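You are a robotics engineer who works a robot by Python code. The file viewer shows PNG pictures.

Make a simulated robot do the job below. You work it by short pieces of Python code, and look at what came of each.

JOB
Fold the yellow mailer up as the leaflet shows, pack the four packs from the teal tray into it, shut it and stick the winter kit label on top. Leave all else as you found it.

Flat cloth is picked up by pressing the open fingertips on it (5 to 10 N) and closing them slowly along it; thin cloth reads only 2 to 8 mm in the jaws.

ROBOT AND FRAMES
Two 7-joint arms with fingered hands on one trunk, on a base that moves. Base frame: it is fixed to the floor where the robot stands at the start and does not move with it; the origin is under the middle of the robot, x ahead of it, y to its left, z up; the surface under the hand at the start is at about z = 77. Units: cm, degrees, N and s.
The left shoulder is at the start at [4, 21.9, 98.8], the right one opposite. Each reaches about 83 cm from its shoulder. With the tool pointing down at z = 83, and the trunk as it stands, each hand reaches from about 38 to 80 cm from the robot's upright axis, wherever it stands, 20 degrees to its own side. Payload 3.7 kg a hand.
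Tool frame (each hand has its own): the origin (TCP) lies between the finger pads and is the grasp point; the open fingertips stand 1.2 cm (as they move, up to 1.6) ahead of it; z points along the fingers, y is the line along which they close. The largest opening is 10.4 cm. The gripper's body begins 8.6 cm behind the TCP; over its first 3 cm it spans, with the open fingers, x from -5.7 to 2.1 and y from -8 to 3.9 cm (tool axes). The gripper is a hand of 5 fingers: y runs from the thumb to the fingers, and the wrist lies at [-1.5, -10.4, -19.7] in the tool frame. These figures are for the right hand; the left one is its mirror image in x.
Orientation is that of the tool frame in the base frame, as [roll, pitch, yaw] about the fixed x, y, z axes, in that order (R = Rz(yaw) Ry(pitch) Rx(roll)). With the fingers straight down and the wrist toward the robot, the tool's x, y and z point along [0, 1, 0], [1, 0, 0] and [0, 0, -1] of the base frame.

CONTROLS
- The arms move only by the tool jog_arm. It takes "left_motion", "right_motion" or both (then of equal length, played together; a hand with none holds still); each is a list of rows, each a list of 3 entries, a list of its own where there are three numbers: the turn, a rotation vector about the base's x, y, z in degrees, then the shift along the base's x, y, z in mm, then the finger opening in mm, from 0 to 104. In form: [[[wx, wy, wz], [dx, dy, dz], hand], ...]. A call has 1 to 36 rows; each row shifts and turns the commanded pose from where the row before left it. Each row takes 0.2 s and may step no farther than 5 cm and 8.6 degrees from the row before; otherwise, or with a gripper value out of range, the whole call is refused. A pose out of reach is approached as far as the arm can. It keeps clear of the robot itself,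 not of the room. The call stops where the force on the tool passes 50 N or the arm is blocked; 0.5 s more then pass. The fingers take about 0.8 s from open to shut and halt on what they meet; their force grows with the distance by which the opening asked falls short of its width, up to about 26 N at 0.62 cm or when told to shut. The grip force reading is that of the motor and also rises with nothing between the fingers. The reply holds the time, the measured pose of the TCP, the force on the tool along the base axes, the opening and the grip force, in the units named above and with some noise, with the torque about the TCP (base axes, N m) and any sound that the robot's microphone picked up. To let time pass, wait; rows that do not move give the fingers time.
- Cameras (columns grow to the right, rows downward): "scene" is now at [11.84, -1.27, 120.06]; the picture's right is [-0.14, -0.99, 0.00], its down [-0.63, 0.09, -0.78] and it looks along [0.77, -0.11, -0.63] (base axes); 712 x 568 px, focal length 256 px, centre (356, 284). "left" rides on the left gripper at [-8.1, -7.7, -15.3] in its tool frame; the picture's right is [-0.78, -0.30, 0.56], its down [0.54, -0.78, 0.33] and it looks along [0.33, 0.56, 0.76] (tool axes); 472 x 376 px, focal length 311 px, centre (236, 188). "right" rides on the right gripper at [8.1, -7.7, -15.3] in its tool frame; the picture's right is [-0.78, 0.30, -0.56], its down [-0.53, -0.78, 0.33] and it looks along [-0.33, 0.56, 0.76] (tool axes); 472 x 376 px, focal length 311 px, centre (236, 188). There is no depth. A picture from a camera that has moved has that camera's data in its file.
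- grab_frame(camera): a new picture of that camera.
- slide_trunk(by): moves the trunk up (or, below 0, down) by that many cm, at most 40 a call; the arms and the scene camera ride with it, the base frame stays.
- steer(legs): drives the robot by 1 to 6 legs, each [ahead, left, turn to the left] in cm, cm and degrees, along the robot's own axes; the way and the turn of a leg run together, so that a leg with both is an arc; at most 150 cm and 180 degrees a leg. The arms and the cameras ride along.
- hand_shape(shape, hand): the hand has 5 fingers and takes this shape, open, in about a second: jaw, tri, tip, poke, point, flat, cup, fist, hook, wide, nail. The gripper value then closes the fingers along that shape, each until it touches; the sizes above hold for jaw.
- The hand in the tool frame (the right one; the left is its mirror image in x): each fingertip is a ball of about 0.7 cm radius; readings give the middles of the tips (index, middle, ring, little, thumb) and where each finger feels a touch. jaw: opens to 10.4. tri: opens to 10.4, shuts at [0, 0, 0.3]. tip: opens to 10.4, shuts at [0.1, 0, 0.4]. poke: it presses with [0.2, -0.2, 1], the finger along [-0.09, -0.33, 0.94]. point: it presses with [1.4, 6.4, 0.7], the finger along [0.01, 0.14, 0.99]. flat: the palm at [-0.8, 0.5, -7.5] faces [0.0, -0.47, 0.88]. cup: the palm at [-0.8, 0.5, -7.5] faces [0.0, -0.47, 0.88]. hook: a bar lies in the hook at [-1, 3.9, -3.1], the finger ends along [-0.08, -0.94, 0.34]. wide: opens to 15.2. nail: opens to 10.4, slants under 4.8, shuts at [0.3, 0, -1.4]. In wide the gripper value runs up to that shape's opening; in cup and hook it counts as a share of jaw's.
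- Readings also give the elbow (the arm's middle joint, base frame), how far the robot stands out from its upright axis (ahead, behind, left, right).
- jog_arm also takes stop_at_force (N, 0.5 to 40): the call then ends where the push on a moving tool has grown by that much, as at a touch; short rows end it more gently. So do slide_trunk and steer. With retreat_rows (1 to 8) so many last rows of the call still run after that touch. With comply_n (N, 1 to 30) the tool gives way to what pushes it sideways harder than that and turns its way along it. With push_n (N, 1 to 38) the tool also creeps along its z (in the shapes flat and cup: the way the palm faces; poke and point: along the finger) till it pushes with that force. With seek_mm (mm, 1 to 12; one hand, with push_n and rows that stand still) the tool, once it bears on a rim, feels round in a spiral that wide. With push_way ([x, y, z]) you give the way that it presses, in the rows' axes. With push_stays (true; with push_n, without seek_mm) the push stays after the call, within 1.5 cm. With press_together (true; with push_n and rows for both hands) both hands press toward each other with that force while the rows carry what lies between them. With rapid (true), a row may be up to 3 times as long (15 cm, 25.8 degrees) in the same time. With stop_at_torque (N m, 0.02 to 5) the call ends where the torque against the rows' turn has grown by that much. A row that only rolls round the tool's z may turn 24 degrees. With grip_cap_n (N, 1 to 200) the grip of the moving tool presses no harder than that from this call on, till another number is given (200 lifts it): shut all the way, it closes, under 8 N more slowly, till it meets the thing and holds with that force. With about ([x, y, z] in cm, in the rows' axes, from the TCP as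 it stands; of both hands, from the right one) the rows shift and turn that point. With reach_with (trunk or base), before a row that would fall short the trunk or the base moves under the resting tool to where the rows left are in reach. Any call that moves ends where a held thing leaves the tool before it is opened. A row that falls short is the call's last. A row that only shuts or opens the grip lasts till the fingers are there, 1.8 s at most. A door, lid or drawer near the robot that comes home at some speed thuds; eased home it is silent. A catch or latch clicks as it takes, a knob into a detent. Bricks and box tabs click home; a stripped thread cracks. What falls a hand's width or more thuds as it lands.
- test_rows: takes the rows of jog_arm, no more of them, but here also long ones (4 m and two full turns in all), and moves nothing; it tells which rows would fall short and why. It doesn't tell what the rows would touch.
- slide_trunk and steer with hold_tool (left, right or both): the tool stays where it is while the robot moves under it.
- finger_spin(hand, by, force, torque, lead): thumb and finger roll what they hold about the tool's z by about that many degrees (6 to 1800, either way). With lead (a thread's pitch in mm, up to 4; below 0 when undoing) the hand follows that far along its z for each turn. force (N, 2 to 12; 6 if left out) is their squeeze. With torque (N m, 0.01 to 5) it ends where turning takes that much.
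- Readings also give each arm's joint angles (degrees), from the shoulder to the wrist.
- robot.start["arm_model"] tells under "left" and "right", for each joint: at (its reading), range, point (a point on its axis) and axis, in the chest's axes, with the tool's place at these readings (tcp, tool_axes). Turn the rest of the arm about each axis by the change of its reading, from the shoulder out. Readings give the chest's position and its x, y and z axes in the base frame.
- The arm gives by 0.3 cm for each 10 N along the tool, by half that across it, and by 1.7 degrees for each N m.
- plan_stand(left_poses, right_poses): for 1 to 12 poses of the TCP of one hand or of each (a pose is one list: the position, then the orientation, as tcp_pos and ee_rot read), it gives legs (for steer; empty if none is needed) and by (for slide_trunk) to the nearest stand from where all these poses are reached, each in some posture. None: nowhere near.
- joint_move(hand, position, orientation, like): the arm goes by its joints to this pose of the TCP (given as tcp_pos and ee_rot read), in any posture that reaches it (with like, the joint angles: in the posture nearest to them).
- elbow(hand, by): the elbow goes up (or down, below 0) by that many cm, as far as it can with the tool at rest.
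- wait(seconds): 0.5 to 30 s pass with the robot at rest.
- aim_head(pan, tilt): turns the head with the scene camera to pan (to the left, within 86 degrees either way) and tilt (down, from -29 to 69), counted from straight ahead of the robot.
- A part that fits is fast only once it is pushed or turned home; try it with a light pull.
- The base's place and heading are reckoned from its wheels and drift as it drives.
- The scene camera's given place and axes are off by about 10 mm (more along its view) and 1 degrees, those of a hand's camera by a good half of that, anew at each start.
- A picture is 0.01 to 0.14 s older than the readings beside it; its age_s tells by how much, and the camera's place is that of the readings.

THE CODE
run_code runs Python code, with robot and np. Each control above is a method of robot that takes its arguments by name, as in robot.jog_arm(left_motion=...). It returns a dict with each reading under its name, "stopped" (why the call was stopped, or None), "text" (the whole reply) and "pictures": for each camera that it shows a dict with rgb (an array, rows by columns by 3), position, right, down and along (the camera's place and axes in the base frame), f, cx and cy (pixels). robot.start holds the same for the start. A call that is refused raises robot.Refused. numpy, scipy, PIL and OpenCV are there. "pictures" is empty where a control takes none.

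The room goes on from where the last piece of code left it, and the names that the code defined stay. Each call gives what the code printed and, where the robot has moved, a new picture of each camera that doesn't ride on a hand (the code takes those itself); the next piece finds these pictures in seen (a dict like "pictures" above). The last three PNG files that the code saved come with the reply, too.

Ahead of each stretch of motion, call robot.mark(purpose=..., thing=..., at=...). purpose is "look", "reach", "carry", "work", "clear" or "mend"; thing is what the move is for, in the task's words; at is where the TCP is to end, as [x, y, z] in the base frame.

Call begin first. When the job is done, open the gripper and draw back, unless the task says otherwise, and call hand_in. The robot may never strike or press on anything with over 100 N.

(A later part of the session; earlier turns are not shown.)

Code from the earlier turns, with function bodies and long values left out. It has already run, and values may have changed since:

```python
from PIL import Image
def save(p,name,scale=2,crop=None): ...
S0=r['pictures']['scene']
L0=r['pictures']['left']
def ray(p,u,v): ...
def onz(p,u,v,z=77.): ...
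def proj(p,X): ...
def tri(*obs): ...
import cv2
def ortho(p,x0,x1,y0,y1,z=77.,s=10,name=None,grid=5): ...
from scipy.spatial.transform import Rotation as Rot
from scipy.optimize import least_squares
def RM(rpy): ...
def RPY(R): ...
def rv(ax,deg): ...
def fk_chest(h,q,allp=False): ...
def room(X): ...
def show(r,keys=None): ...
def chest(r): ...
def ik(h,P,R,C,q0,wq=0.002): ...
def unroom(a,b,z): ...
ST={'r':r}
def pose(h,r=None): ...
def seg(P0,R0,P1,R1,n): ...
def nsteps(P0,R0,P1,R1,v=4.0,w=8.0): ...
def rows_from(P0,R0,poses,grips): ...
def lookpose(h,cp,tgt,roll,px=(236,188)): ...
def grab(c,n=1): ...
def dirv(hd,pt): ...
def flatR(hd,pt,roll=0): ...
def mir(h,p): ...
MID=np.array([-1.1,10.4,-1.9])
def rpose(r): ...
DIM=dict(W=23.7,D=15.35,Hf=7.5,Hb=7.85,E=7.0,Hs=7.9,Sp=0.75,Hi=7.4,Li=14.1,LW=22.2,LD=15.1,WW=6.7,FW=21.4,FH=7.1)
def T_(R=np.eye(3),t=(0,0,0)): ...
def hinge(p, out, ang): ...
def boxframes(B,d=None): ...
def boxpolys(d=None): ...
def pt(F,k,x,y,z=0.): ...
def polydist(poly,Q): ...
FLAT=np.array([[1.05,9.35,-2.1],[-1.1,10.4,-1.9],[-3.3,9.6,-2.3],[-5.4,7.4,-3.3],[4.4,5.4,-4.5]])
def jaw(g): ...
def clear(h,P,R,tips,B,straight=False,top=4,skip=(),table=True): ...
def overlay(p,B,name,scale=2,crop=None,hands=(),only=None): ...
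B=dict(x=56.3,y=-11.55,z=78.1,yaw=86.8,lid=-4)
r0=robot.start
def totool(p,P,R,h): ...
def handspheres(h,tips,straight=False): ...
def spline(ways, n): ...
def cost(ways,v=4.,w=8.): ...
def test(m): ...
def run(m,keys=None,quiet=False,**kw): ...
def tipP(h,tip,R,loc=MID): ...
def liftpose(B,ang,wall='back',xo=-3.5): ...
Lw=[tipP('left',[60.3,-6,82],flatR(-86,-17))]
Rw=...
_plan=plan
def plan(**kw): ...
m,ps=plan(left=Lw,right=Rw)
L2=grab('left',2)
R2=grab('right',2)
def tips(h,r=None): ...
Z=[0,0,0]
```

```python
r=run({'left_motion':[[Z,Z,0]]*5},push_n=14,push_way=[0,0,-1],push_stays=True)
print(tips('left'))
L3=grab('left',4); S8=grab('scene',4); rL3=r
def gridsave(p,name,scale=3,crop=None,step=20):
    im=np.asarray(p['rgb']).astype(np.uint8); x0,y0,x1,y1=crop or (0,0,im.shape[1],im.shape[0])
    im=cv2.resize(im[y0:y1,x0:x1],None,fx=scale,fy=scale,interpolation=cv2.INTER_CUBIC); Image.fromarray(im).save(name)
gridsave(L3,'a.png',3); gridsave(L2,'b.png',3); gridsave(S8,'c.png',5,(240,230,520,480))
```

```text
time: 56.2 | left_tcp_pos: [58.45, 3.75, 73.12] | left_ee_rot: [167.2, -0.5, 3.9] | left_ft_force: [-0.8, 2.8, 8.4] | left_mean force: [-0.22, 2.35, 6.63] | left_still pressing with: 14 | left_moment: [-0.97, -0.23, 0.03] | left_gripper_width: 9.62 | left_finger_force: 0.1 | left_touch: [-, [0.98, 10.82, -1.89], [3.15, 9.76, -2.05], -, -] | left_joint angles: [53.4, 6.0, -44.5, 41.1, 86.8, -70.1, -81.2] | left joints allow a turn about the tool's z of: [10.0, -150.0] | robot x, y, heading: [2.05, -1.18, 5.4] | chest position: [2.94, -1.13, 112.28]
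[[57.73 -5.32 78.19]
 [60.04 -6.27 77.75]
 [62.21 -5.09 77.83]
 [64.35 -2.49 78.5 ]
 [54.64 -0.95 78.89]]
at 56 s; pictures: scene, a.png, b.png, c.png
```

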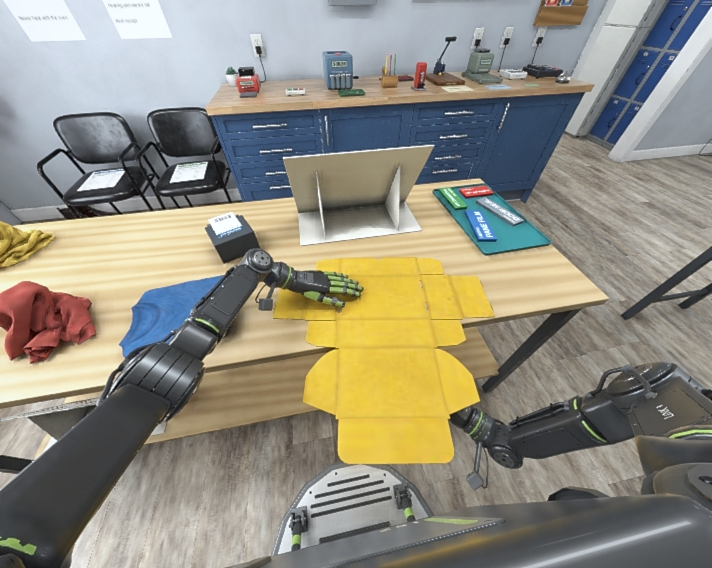

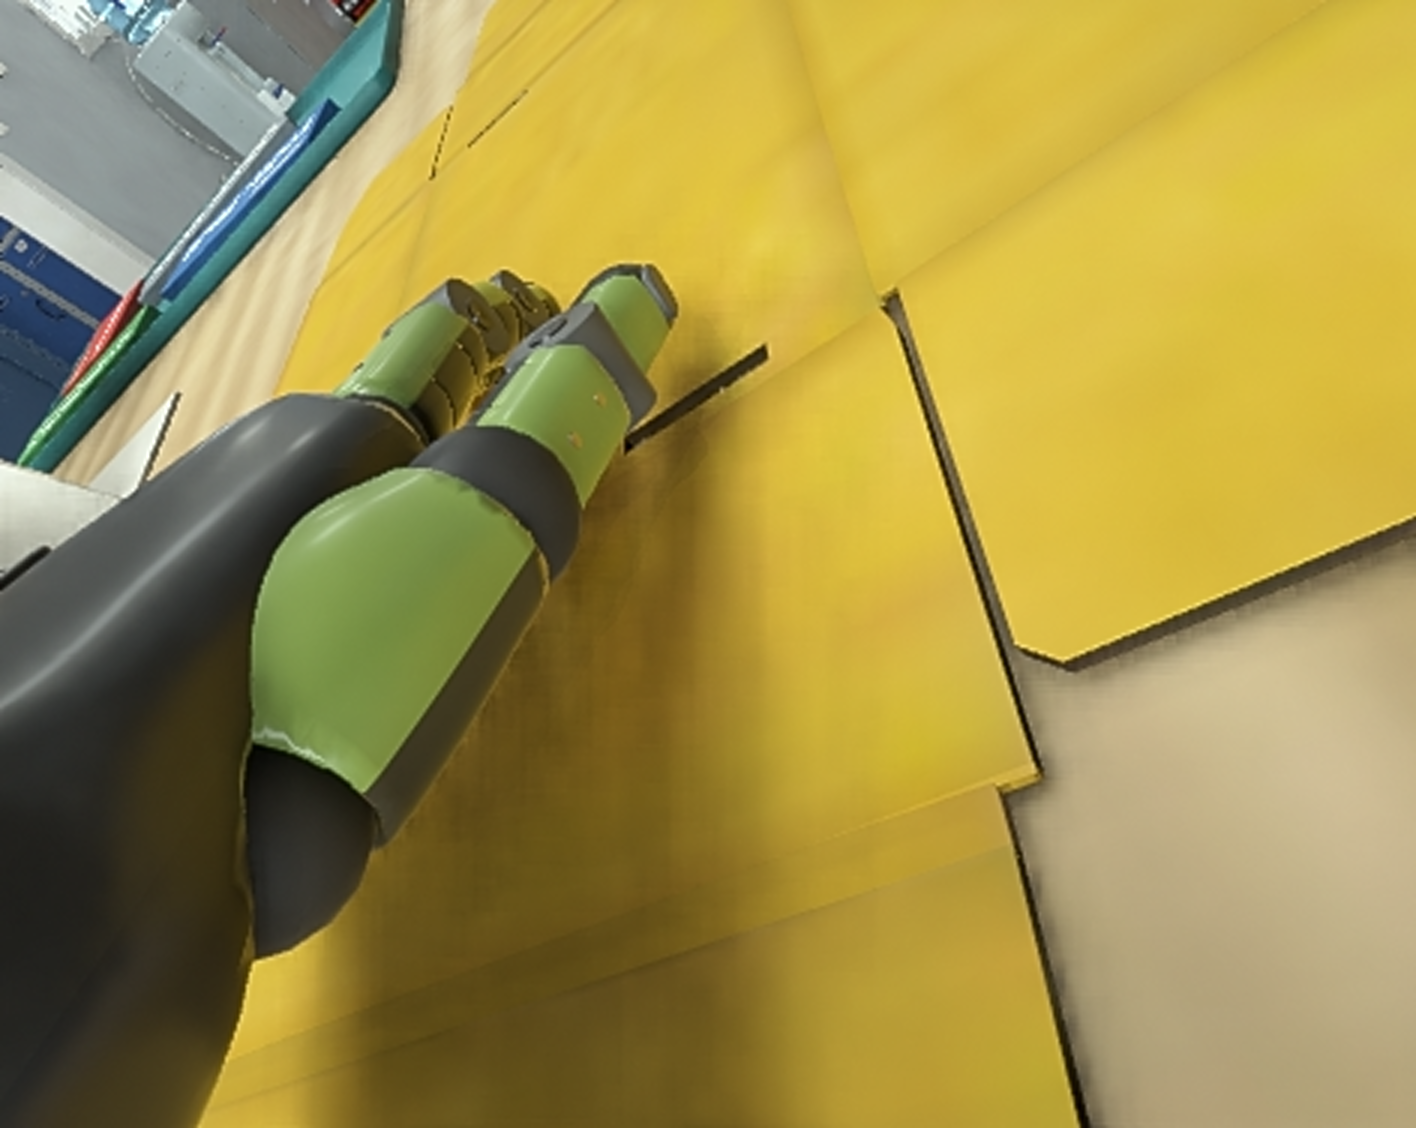

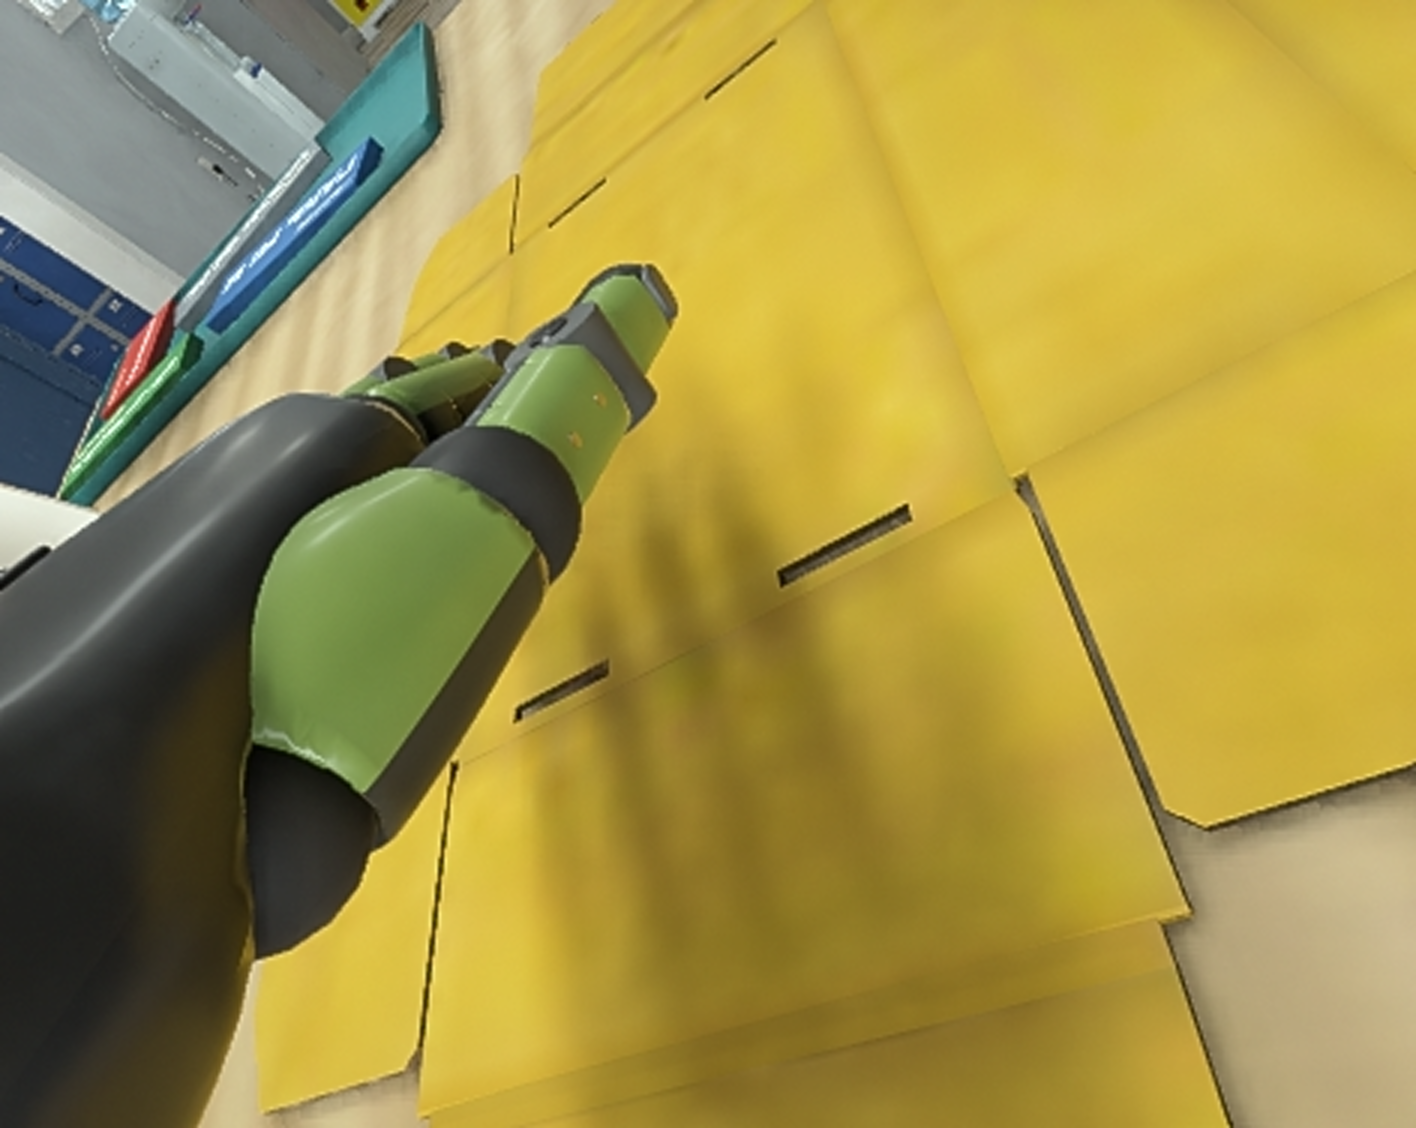

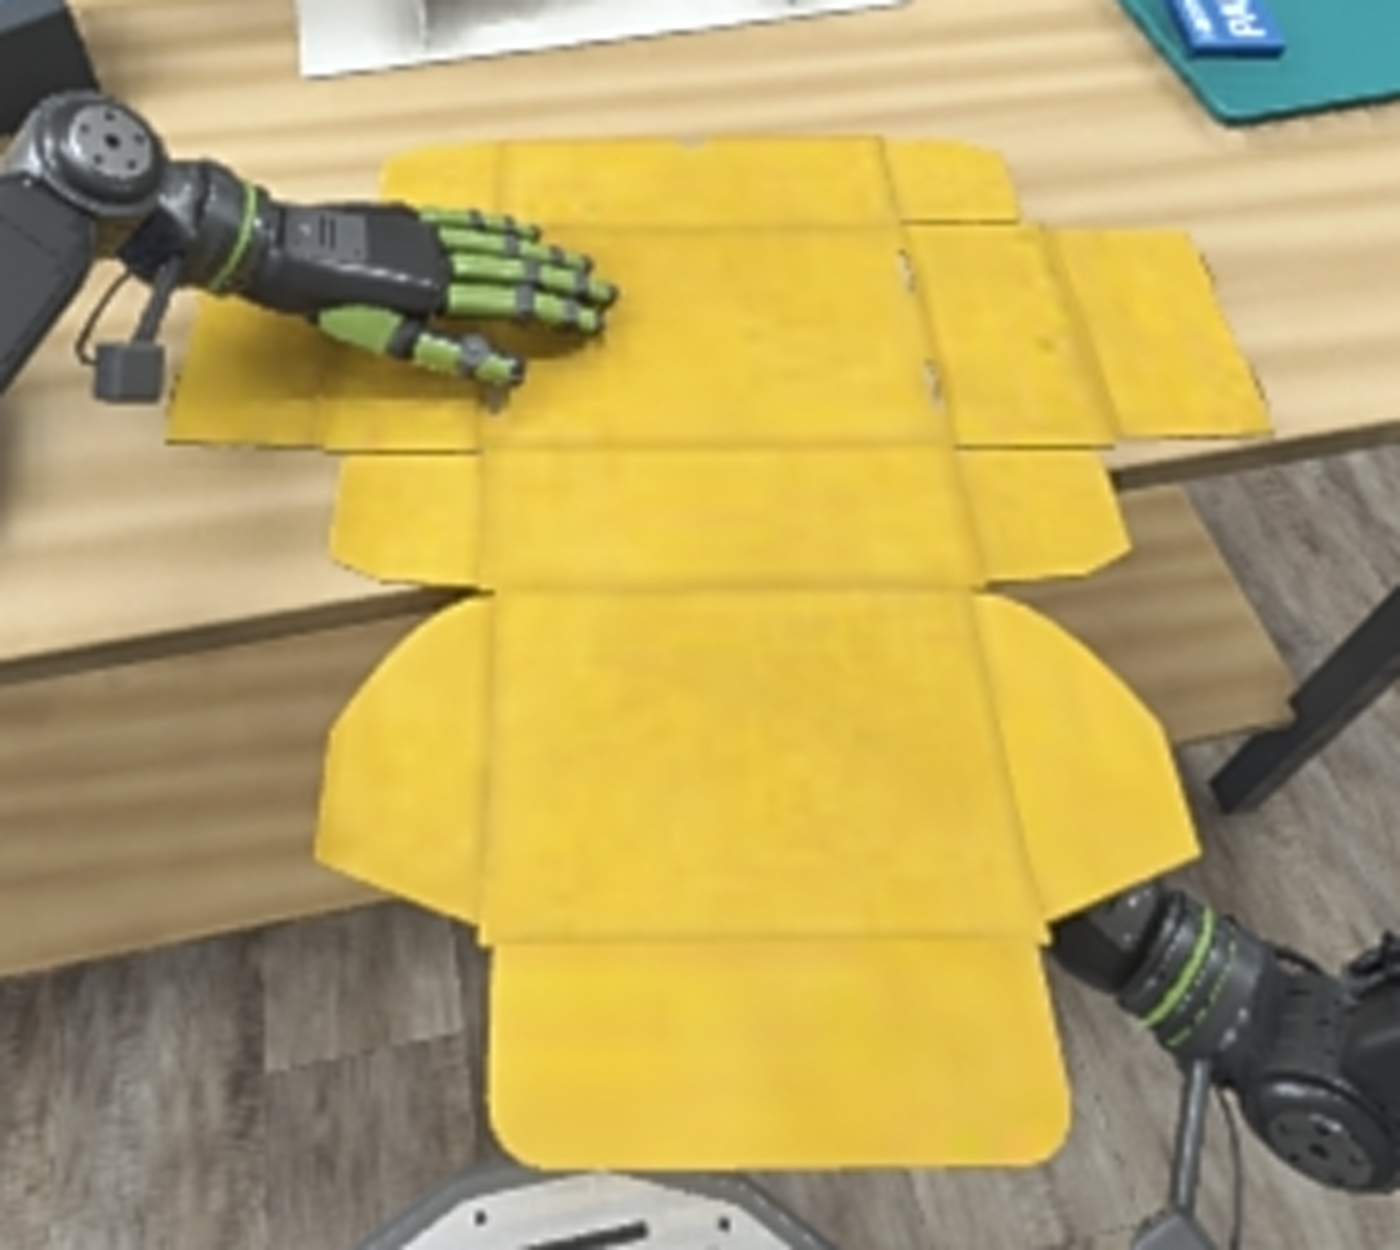

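```python
CAL={'scene':np.zeros(6),'left':np.zeros(6),'right':np.zeros(6)}
def fix(p,c,v=None):
    v=CAL[c] if v is None else v
    Rc=np.stack([p['right'],p['down'],p['along']],1); U,_,Vt=np.linalg.svd(Rc); Rc=U@Vt
    q=dict(p); q['position']=p['position']+Rc@v[:3]; R2=Rc@Rot.from_rotvec(np.radians(v[3:])).as_matrix()
    q['right'],q['down'],q['along']=R2.T; return q
c8=lambda u,v:(240+u/5,230+v/5)
names=['x','y','yaw','W','D','Hf','Hb','E','Hs','Sp','Hi','Li','sx','s1','s2','LW','LD','droop','x0','y0','yaw0','z']
init=np.array([57,-11.5,86.8,23.7,15.35,7.5,7.85,7,7.9,.75,7.4,14.1,11.3,2.6,5.3,22.2,15.1,4,56.3,-11.5,86.8,77.35])
def feats(v):
    d=dict(zip(names,v)); W,D=d['W']/2,d['D']/2; dr=np.radians(d['droop'])
    f={}
    for n,s in (('l',1),('r',-1)):
        f['bn'+n]=(s*W,D,0); f['bf'+n]=(s*W,-D,0); f['on'+n]=(s*(W+d['Hs']),D-.05,0); f['of'+n]=(s*(W+d['Hs']),-D+.05,0)
        f['spn'+n]=(s*(W+d['Hs']),d['Li']/2,0); e=W+d['Hs']+d['Sp']+d['Hi']
        f['in'+n]=(s*e,d['Li']/2,0); f['if'+n]=(s*e,-d['Li']/2,0); f['ft'+n]=(s*(W-.1),-D-d['Hf'],0)
        for k,y in (('n2',d['s2']),('n1',d['s1']),('f1',-d['s1']),('f2',-d['s2'])): f['s'+k+n]=(s*d['sx'],y,0)
        f['lh'+n]=(s*d['LW']/2,D+d['Hb'],0); f['lf'+n]=(s*d['LW']/2,D+d['Hb']+d['LD']*np.cos(dr),-d['LD']*np.sin(dr))
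    return d,f
OB=[(L2,'left',0,{k:(u/3,v/3) for k,(u,v) in dict(sn1l=(780,579),sn2l=(910,512),sf2l=(516,715),sf1l=(607,667),sn1r=(706,97),sn2r=(775,41),sf2r=(550,226),sf1r=(605,180),onl=(1190,912),spnl=(1161,922),ofl=(420,1112),bnl=(1015,482),bfl=(456,763),bfr=(511,252)).items()}),
(L3,'left',0,{k:(u/3,v/3) for k,(u,v) in dict(sn2l=(767,352),sf2r=(469,146),sf1r=(526,91),onl=(1040,772),spnl=(998,788),bnl=(881,298),bfr=(432,179)).items()}),
(S8,'scene',0,{k:c8(u,v) for k,(u,v) in dict(onl=(326,450),bnl=(480,450),bfr=(901,222),bnr=(955,444),onr=(1114,444),inr=(1272,432),ifr=(1187,233),inl=(165,440),ftr=(882,137),ftl=(499,143),lhl=(492,592),lhr=(975,588),lfl=(479,943),lfr=(1051,941),sn2l=(493,412),sn2r=(937,409),sf2r=(903,252)).items()}),
(S0,'scene',1,{k:(u/2,v/2) for k,(u,v) in dict(bfl=(648,565),bfr=(826,556),bnl=(645,656),bnr=(860,643),ftl=(648,533),ftr=(812,525),ifl=(519,575),inl=(492,660),ifr=(947,553),inr=(998,629),lhl=(649,717),lhr=(880,703),lfl=(647,891),lfr=(934,867)).items()})]
T8=tips('left',rL3); T0=tips('right',r0); T0l=tips('left',r0)
FO=[(S8,'scene',T8[1],c8(608,293)),(S8,'scene',T8[0],c8(594,321)),(S8,'scene',T8[4],c8(513,370)),(S0,'scene',T0[4],(813/2,383/2)),(S0,'scene',T0l[0],(193/2,478/2)),
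    (L3,'left',T8[4],(640/3,305/3)),(L0,'left',T0l[0],(430/2,350/2))]
def res(v):
    cs={'scene':v[-12:-6],'left':v[-6:]}; d,f=feats(v[:-12]); out=[]
    for p,c,fr,ob in OB:
        q=fix(p,c,cs[c]); x,y,yaw=(d['x'],d['y'],d['yaw']) if fr==0 else (d['x0'],d['y0'],d['yaw0']); R=rv([0,0,1],yaw)
        for k,uv in ob.items(): out+=list((proj(q,R@np.array(f[k])+[x,y,d['z']])-uv)/(0.5 if c=='scene' else 1.0))
    for p,c,X,uv in FO: out+=list((proj(fix(p,c,cs[c]),X)-uv)/(1.0 if c=='scene' else 4))
    out+=list(cs['scene']/[.6,.6,1,.7,.7,.7])+list(cs['left']/[.4,.4,.5,.5,.5,.5])+[(d['z']-77.35)/0.05]
    return np.array(out)
s=least_squares(res,np.concatenate([init,np.zeros(12)]),loss='soft_l1')
print({k:round(x,2) for k,x in zip(names,s.x)}); print(s.x[-12:]); print(res(s.x).round(1))
```

```text
{'x': np.float64(57.86), 'y': np.float64(-11.79), 'yaw': np.float64(85.79), 'W': np.float64(23.87), 'D': np.float64(15.61), 'Hf': np.float64(7.38), 'Hb': np.float64(8.0), 'E': np.float64(7.0), 'Hs': np.float64(8.1), 'Sp': np.float64(0.53), 'Hi': np.float64(7.65), 'Li': np.float64(14.58), 'sx': np.float64(11.43), 's1': np.float64(2.49), 's2': np.float64(5.59), 'LW': np.float64(22.47), 'LD': np.float64(14.57), 'droop': np.float64(5.59), 'x0': np.float64(57.06), 'y0': np.float64(-11.38), 'yaw0': np.float64(86.32), 'z': np.float64(77.32)}
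[-0.08  0.3   0.62  0.2  -0.2   0.23  0.09 -0.23  0.85 -0.19  0.27  0.04]
[ 1.   0.3  0.1  1.   0.9 -0.2  1.1  0.2 -0.1  0.7 -0.1  0.8 -0.5  0.1  0.1  0.1 -0.2  1.1 -2.   0.8  0.5  2.   1.7 -0.   0.5 -0.4  0.  -0.6  0.3
  0.  -0.9 -0.5 -0.8 -0.1 -0.4 -0.8 -1.  -0.8  2.5 -1.  -0.7 -1.6 -0.8 -0.4  1.6 -0.6  0.5  0.5  0.3  0.3  0.7 -0.5  0.8  0.8 -1.9 -2.3 -0.3  1.1
 -0.8  0.6  1.2 -0.6 -0.3  0.2  0.2  0.3 -0.3 -0.  -2.4 -0.9  1.   0.3  0.2  0.1 -1.2 -0.5 -0.8  0.  -0.3  0.1 -1.  -1.1  0.6 -1.2  1.1 -0.2  0.4
  0.2  1.6 -1.1 -0.6  0.4 -1.9 -0.6  2.2  1.   0.1  0.5 -2.  -0.8 -0.2  0.6  0.9 -0.1 -0.7  1.1 -0.6  1.1 -0.3 -0.1  0.7  3.   0.4  0.3 -0.5  0.7
 -0.2 -0.2 -0.1  0.5  0.6  0.3 -0.3  0.3  0.2 -0.6  1.7 -0.4  0.5  0.1 -0.7]
at 56 s; pictures: none, as the robot has not moved
```

```python
CAL['scene']=s.x[-12:-6].copy(); CAL['left']=s.x[-6:].copy()
_grab=grab
def grab(c,n=1):
    p=_grab(c,n); q=fix(p,c); q['raw']=p; return q
DIM.update(W=23.9,D=15.6,Hf=7.45,Hb=8.0,E=7.05,Hs=8.05,Sp=0.62,Hi=7.6,Li=14.5,LW=22.4,LD=14.9,WW=6.8,FW=21.5,FH=7.1)
B=dict(x=57.86,y=-11.79,z=77.25,yaw=85.8,lid=-5); ZT=77.15
S8c=fix(S8,'scene')
e=[onz(S8c,*c8(u,v),ZT) for u,v in ((0,660),(440,592),(1114,470),(1400,422))]; print(e,[room(x) for x in e])
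TE=42.5
Rw=[liftpose(B,a) for a in (-8,0,10,20,32,45,58,70,80,90,100)]
for a,(P,R) in zip((-8,0,10,20,32,45,58,70,80,90,100),Rw): print(a,(P+R@MID),clear('right',P,R,FLAT,dict(B,back=max(a,0)),True,3))
for a in (100,110,120,130): print(a,clear('left',*pose('left'),FLAT,dict(B,back=a,lid=0),True,2,skip=('base','outR','front','inR','spR','efR'),table=False))
m,ps=plan(right=Rw,v=1.6,w=5); test(m)
```

```text
[array([41.48, 22.69, 77.15]), array([43.23,  2.96, 77.15]), array([ 47.18, -30.62,  77.15]), array([ 48.8 , -46.25,  77.15])] [array([43.94, 17.46]), array([43.27, -2.33]), array([ 43.09, -36.14]), array([ 42.8 , -51.85])]
-8 [ 41.64 -14.11  75.29] [(1.2, 'back', 'midtip'), (1.2, 'lid', 'midtip'), (1.3, 'table', 'ringtip')]
0 [ 41.45 -14.09  76.45] [(-0.0, 'lid', 'midtip'), (0.1, 'back', 'midtip'), (1.5, 'table', 'ringtip')]
10 [ 41.44 -14.09  77.92] [(-0.0, 'lid', 'midtip'), (0.1, 'back', 'midtip'), (1.6, 'table', 'ringtip')]
20 [ 42.34 -14.16  79.04] [(0.0, 'back', 'ringtip'), (0.2, 'lid', 'midtip'), (1.0, 'table', 'littip')]
32 [ 43.45 -14.24  79.83] [(0.0, 'back', 'ringtip'), (0.9, 'lid', 'midtip'), (1.0, 'table', 'littip')]
45 [ 44.4  -14.31  80.56] [(0.0, 'back', 'ringtip'), (1.6, 'lid', 'midtip'), (1.9, 'table', 'littip')]
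58 [ 45.09 -14.36  81.55] [(0.0, 'back', 'ringtip'), (1.8, 'lid', 'midtip'), (1.9, 'ebL', 'lit')]
70 [ 46.   -14.43  82.38] [(0.0, 'back', 'littip'), (1.7, 'lid', 'ringtip'), (1.9, 'ebL', 'lit')]
80 [ 46.95 -14.5   82.95] [(0.0, 'back', 'ringtip'), (1.4, 'lid', 'ringtip'), (2.0, 'ebL', 'lit')]
90 [ 48.02 -14.58  83.34] [(0.0, 'back', 'ringtip'), (1.2, 'lid', 'littip'), (2.1, 'ebL', 'lit')]
100 [ 49.19 -14.66  83.52] [(0.0, 'back', 'ringtip'), (0.9, 'lid', 'littip'), (2.1, 'wL', 'lit')]
100 [(2.4, 'back', 'thtip'), (2.6, 'ebR', 'thtip')]
110 [(2.0, 'back', 'thtip'), (2.1, 'ebR', 'palm')]
120 [(1.2, 'ebR', 'palm'), (1.5, 'back', 'thtip')]
130 [(0.3, 'ebR', 'palm'), (1.0, 'back', 'thtip')]
TEST 12 every row is in reach
right fingertips at the last pose, as now bent (base frame): [[47.0, -13.6, 83.8], [49.4, -14.6, 83.5], [50.0, -16.9, 83.8], [49.6, -20.3, 83.9], [41.8, -14.3, 84.7]]
at 56 s; pictures: scene
```

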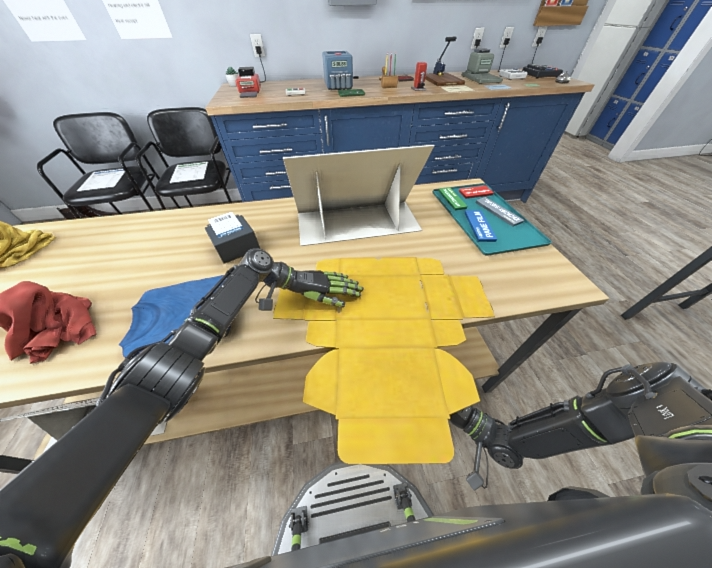

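```python
TE=43.1
robot.mark(purpose='work',thing='yellow mailer',at=list(liftpose(B,115)[0]))
m,ps=plan(right=Rw[:8],v=1.5,w=4.5)
r=run(m,keys=['left','right'])
L4=grab('left'); S9=grab('scene',2)
overlay(L4,dict(B,back=70,lid=0),'a.png',2); overlay(S9,dict(B,back=70,lid=0),'b.png',4,(240,200,520,450))
```

```text
time: 58.7 | left_tcp_pos: [58.62, 3.38, 73.48] | left_ee_rot: [165.9, -0.7, 4.5] | left_ft_force: [4.3, -2.5, 16.2] | left_still pressing with: 14 | left_moment: [-1.46, -0.1, 0.29] | left_gripper_width: 0.0 | left_finger_force: 0.0 | left_touch: [[-1.13, 9.58, -2.12], [1.15, 10.64, -1.77], [3.27, 9.47, -1.83], -, -] | left_joint angles: [53.3, 5.9, -43.8, 40.9, 87.6, -69.8, -81.6] | right_tcp_pos: [39.23, -19.66, 75.18] | right_ee_rot: [150.8, -0.1, 136.4] | right_ft_force: [-3.8, -0.5, -6.0] | right_moment: [-0.06, 0.17, 0.02] | right_gripper_width: 0.0 | right_finger_force: 0.1 | right_touch: [-, -, [-3.78, 10.18, -2.04], [-5.9, 7.98, -3.37], -] | right_joint angles: [58.9, 80.2, -116.2, 122.1, 95.4, 23.8, -38.2] | right joints allow a turn about the tool's z of: [70.0, -10.0] | robot x, y, heading: [2.06, -1.19, 5.4] | chest position: [2.84, -1.26, 112.16]
at 59 s; pictures: scene, a.png, b.png
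```

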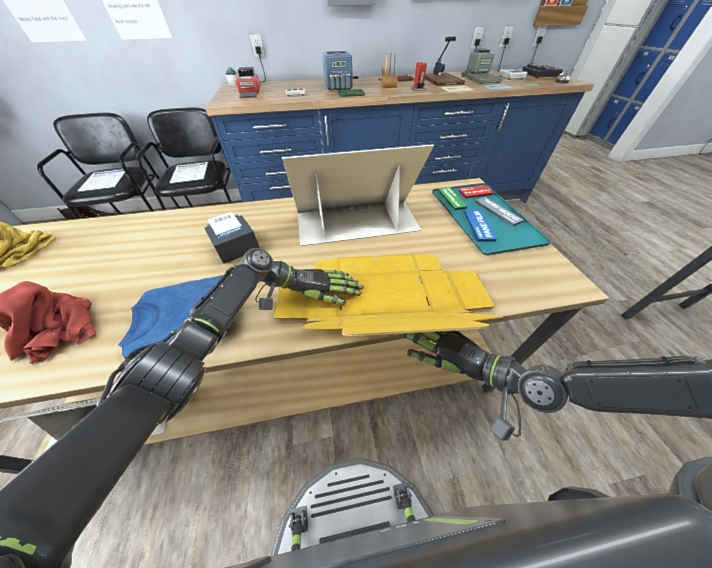

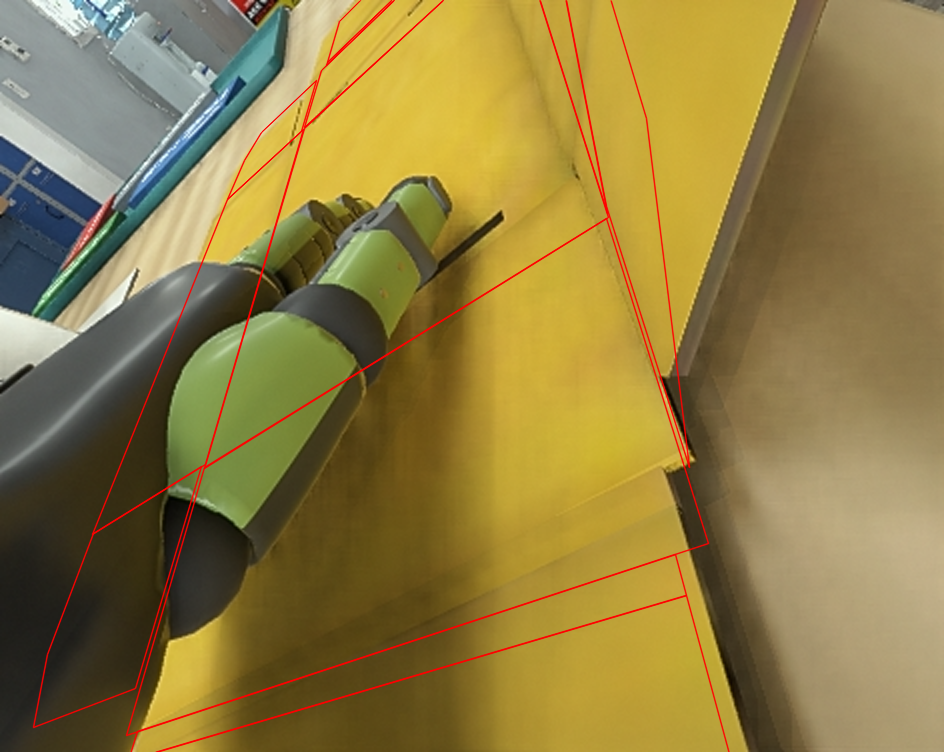

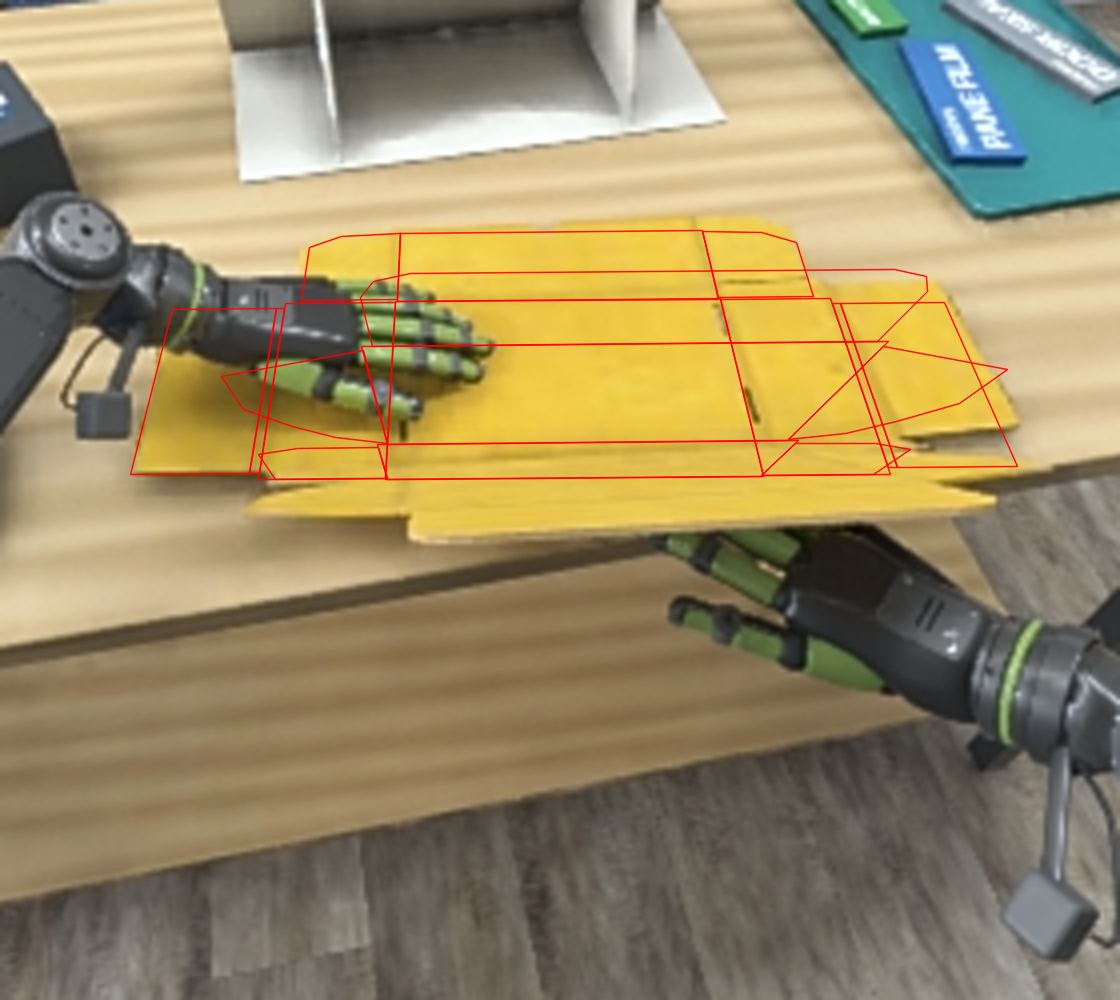

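```python
def pushpose(B,ang,rho,xo,hd,pt_,wall='back',h='right',gap=0.,roll=0):
    F=boxframes(dict(B,**{wall:ang})); R=flatR(hd,pt_,roll)
    P=pt(F,wall,xo,rho,-0.8)-R@mir(h,MID)
    d=((mir(h,FLAT)@R.T+P-F[wall][:3,3])@F[wall][:3,2]).max()+0.8+gap
    return P-F[wall][:3,2]*d,R
Rw=[pushpose(B,45,7,-3.5,46,14),pushpose(B,25,9,-2,42,24),pushpose(B,15,11.5,3,38,28)]
for a,w in zip((45,25,15),Rw): print(clear('right',*w,FLAT,dict(B,back=a),True,3))
m,ps=plan(right=Rw,v=2,w=4.5); test(m)
r=run(m,keys=['left','right'])
L4=grab('left'); S9=grab('scene',2)
overlay(L4,dict(B,back=20,lid=-4),'a.png',2); overlay(S9,dict(B,back=20,lid=-4),'b.png',4,(240,200,540,480))
```

```text
[(0.0, 'back', 'ringtip'), (1.0, 'lid', 'midtip'), (2.2, 'ebL', 'lit')]
[(0.0, 'back', 'ringtip'), (0.0, 'lid', 'midtip'), (3.1, 'table', 'littip')]
[(-0.3, 'lid', 'midtip'), (1.9, 'back', 'ringtip'), (4.5, 'table', 'ringtip')]
TEST 9 every row is in reach
right fingertips at the last pose, as now bent (base frame): [[37.2, -6.2, 79.5], [39.4, -7.5, 80.3], [40.1, -9.5, 79.3], [39.7, -12.5, 78.2], [32.3, -6.3, 77.4]]
time: 61.4 | left_tcp_pos: [58.48, 3.64, 73.2] | left_ee_rot: [166.3, -0.6, 4.3] | left_ft_force: [0.1, 0.6, 12.4] | left_still pressing with: 14 | left_moment: [-1.23, -0.15, 0.18] | left_gripper_width: 9.61 | left_finger_force: 0.2 | left_touch: [[-1.23, 9.4, -1.99], [1.05, 10.51, -1.56], -, -, -] | left_joint angles: [53.2, 5.9, -44.0, 40.7, 87.3, -69.9, -81.7] | right_tcp_pos: [35.42, -8.99, 70.23] | right_ee_rot: [123.2, 0.0, 127.9] | right_ft_force: [0.3, 0.7, 0.2] | right_moment: [0.01, -0.01, -0.04] | right_gripper_width: 0.0 | right_finger_force: 0.1 | right_joint angles: [32.6, 48.9, -115.7, 102.6, 85.2, 73.3, -44.3] | right joints allow a turn about the tool's z of: [140.0, -260.0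] | robot x, y, heading: [2.05, -1.19, 5.4] | chest position: [2.82, -1.18, 112.41]
at 61 s; pictures: scene, a.png, b.png
```

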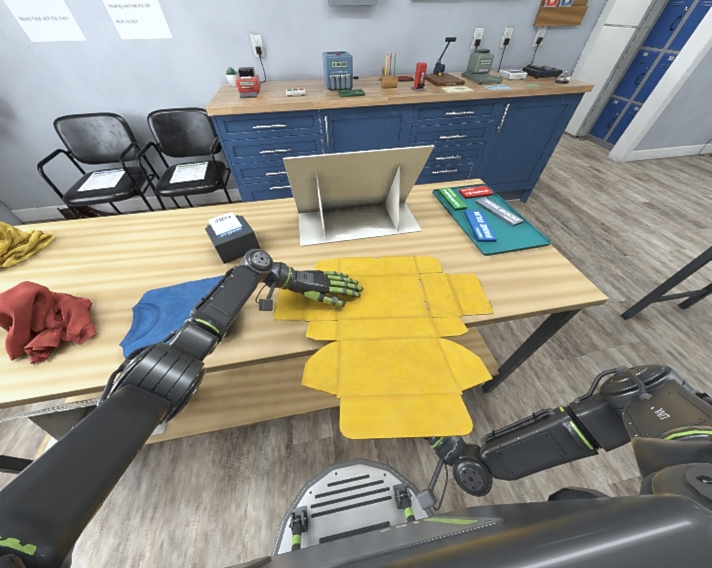

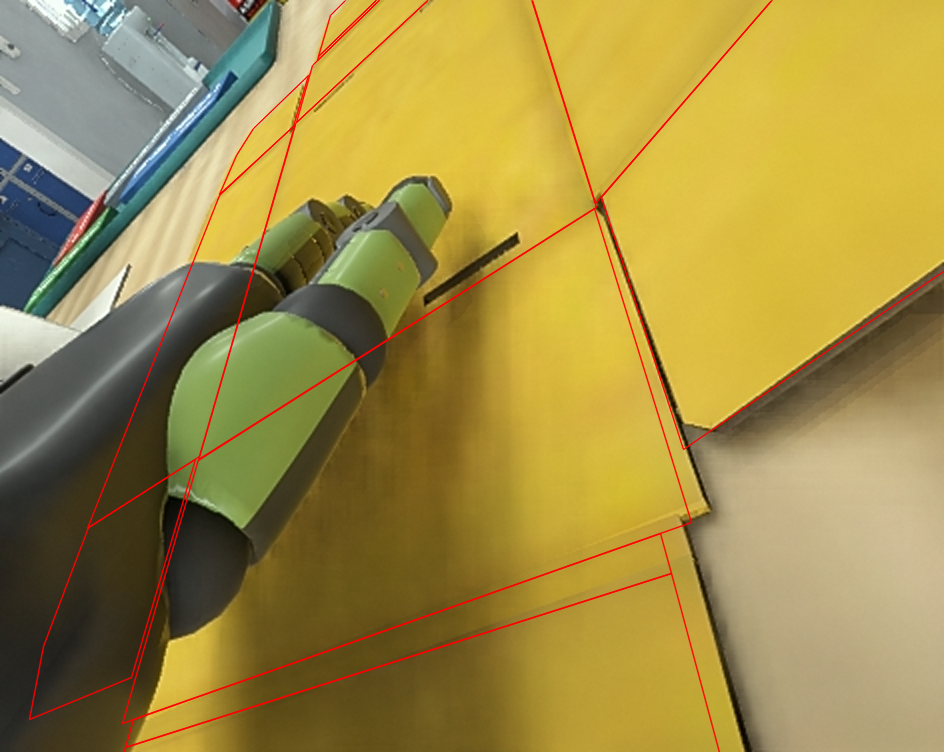

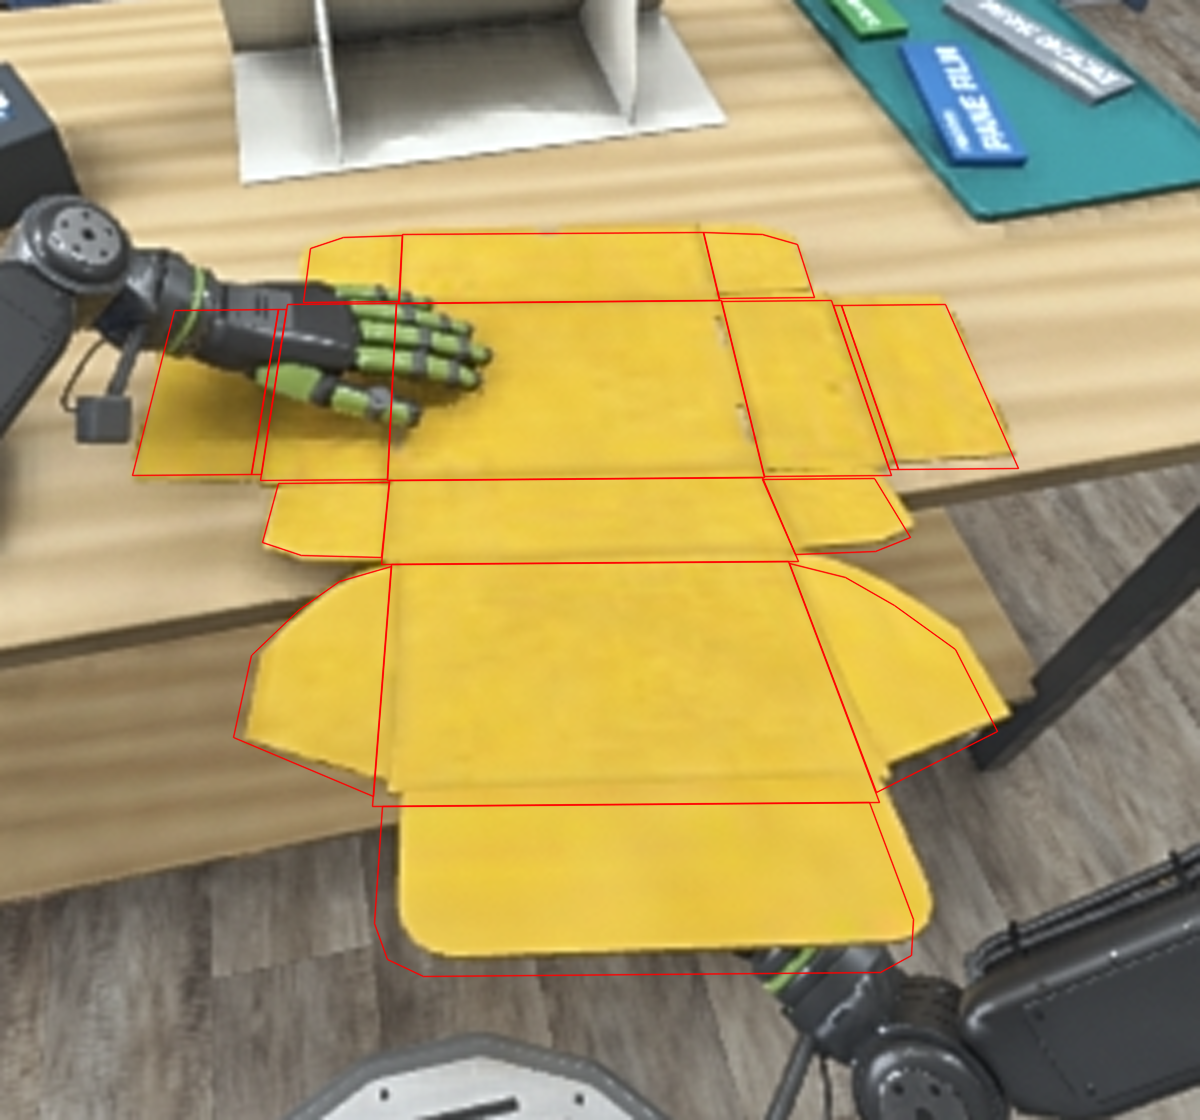

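```python
B.update(x=58.1,y=-11.7,yaw=87.3,back=21,lid=-4)
Bz=dict(B,lid=0)
angs=(22,35,50,65,80,95,108,119)
Rw=[pushpose(Bz,a,np.interp(a,[22,119],[11.3,10.8]),3.5,np.interp(a,[22,60,119],[38,38,32]),np.interp(a,[22,50,80,119],[28,16,2,-16])) for a in angs]
for a,w in zip(angs,Rw): print(clear('right',*w,FLAT,dict(Bz,back=a),True,3))
m,ps=plan(right=Rw,v=1.8,w=4.5); test(m)
robot.mark(purpose='work',thing='yellow mailer',at=list(Rw[-1][0]))
r=run(m,keys=['left','right'])
L4=grab('left'); S9=grab('scene',2)
overlay(L4,dict(B,back=118,lid=5),'a.png',2); overlay(S9,dict(B,back=118,lid=5),'b.png',4,(220,130,540,400))
```

```text
[(0.0, 'lid', 'midtip'), (1.7, 'back', 'ringtip'), (4.5, 'table', 'littip')]
[(0.0, 'lid', 'ringtip'), (1.7, 'back', 'ringtip'), (5.1, 'table', 'littip')]
[(0.0, 'lid', 'ringtip'), (1.8, 'back', 'ringtip'), (6.5, 'table', 'littip')]
[(0.0, 'lid', 'ringtip'), (1.9, 'back', 'littip'), (6.8, 'wR', 'idxtip')]
[(0.0, 'lid', 'ringtip'), (2.2, 'back', 'ringtip'), (6.8, 'wR', 'idxtip')]
[(0.0, 'lid', 'ringtip'), (2.4, 'back', 'ringtip'), (6.7, 'wR', 'idxtip')]
[(0.0, 'lid', 'ringtip'), (2.4, 'back', 'midtip'), (6.6, 'wR', 'idxtip')]
[(0.0, 'lid', 'ringtip'), (2.3, 'back', 'midtip'), (6.4, 'wR', 'idxtip')]
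TEST 11 every row is in reach
right fingertips at the last pose, as now bent (base frame): [[52.7, -6.6, 87.5], [54.8, -7.9, 87.3], [55.2, -10.2, 87.5], [54.3, -13.5, 88.2], [47.5, -6.4, 88.8]]
time: 65.7 | left_tcp_pos: [58.49, 3.49, 73.17] | left_ee_rot: [166.1, -0.7, 4.1] | left_ft_force: [1.4, 0.3, 14.4] | left_still pressing with: 14 | left_moment: [-1.3, -0.16, 0.17] | left_gripper_width: 0.0 | left_finger_force: 0.0 | left_touch: [-, [0.98, 10.54, -1.65], -, -, -] | left_joint angles: [53.1, 5.9, -43.9, 40.9, 87.4, -69.9, -81.9] | right_tcp_pos: [45.78, -12.38, 83.15] | right_ee_rot: [167.6, 0.3, 121.8] | right_ft_force: [-2.0, -0.6, 0.7] | right_moment: [0.01, -0.09, 0.04] | right_gripper_width: 0.0 | right_finger_force: 0.0 | right_touch: [-, -, [-3.91, 10.65, -2.6], -, -] | right_joint angles: [2.7, 12.4, -4.1, 132.9, 25.2, -84.5, -7.9] | right joints allow a turn about the tool's z of: [40.0, -230.0] | robot x, y, heading: [2.05, -1.19, 5.4] | chest position: [2.68, -1.13, 112.34]
at 66 s; pictures: scene, a.png, b.png
```

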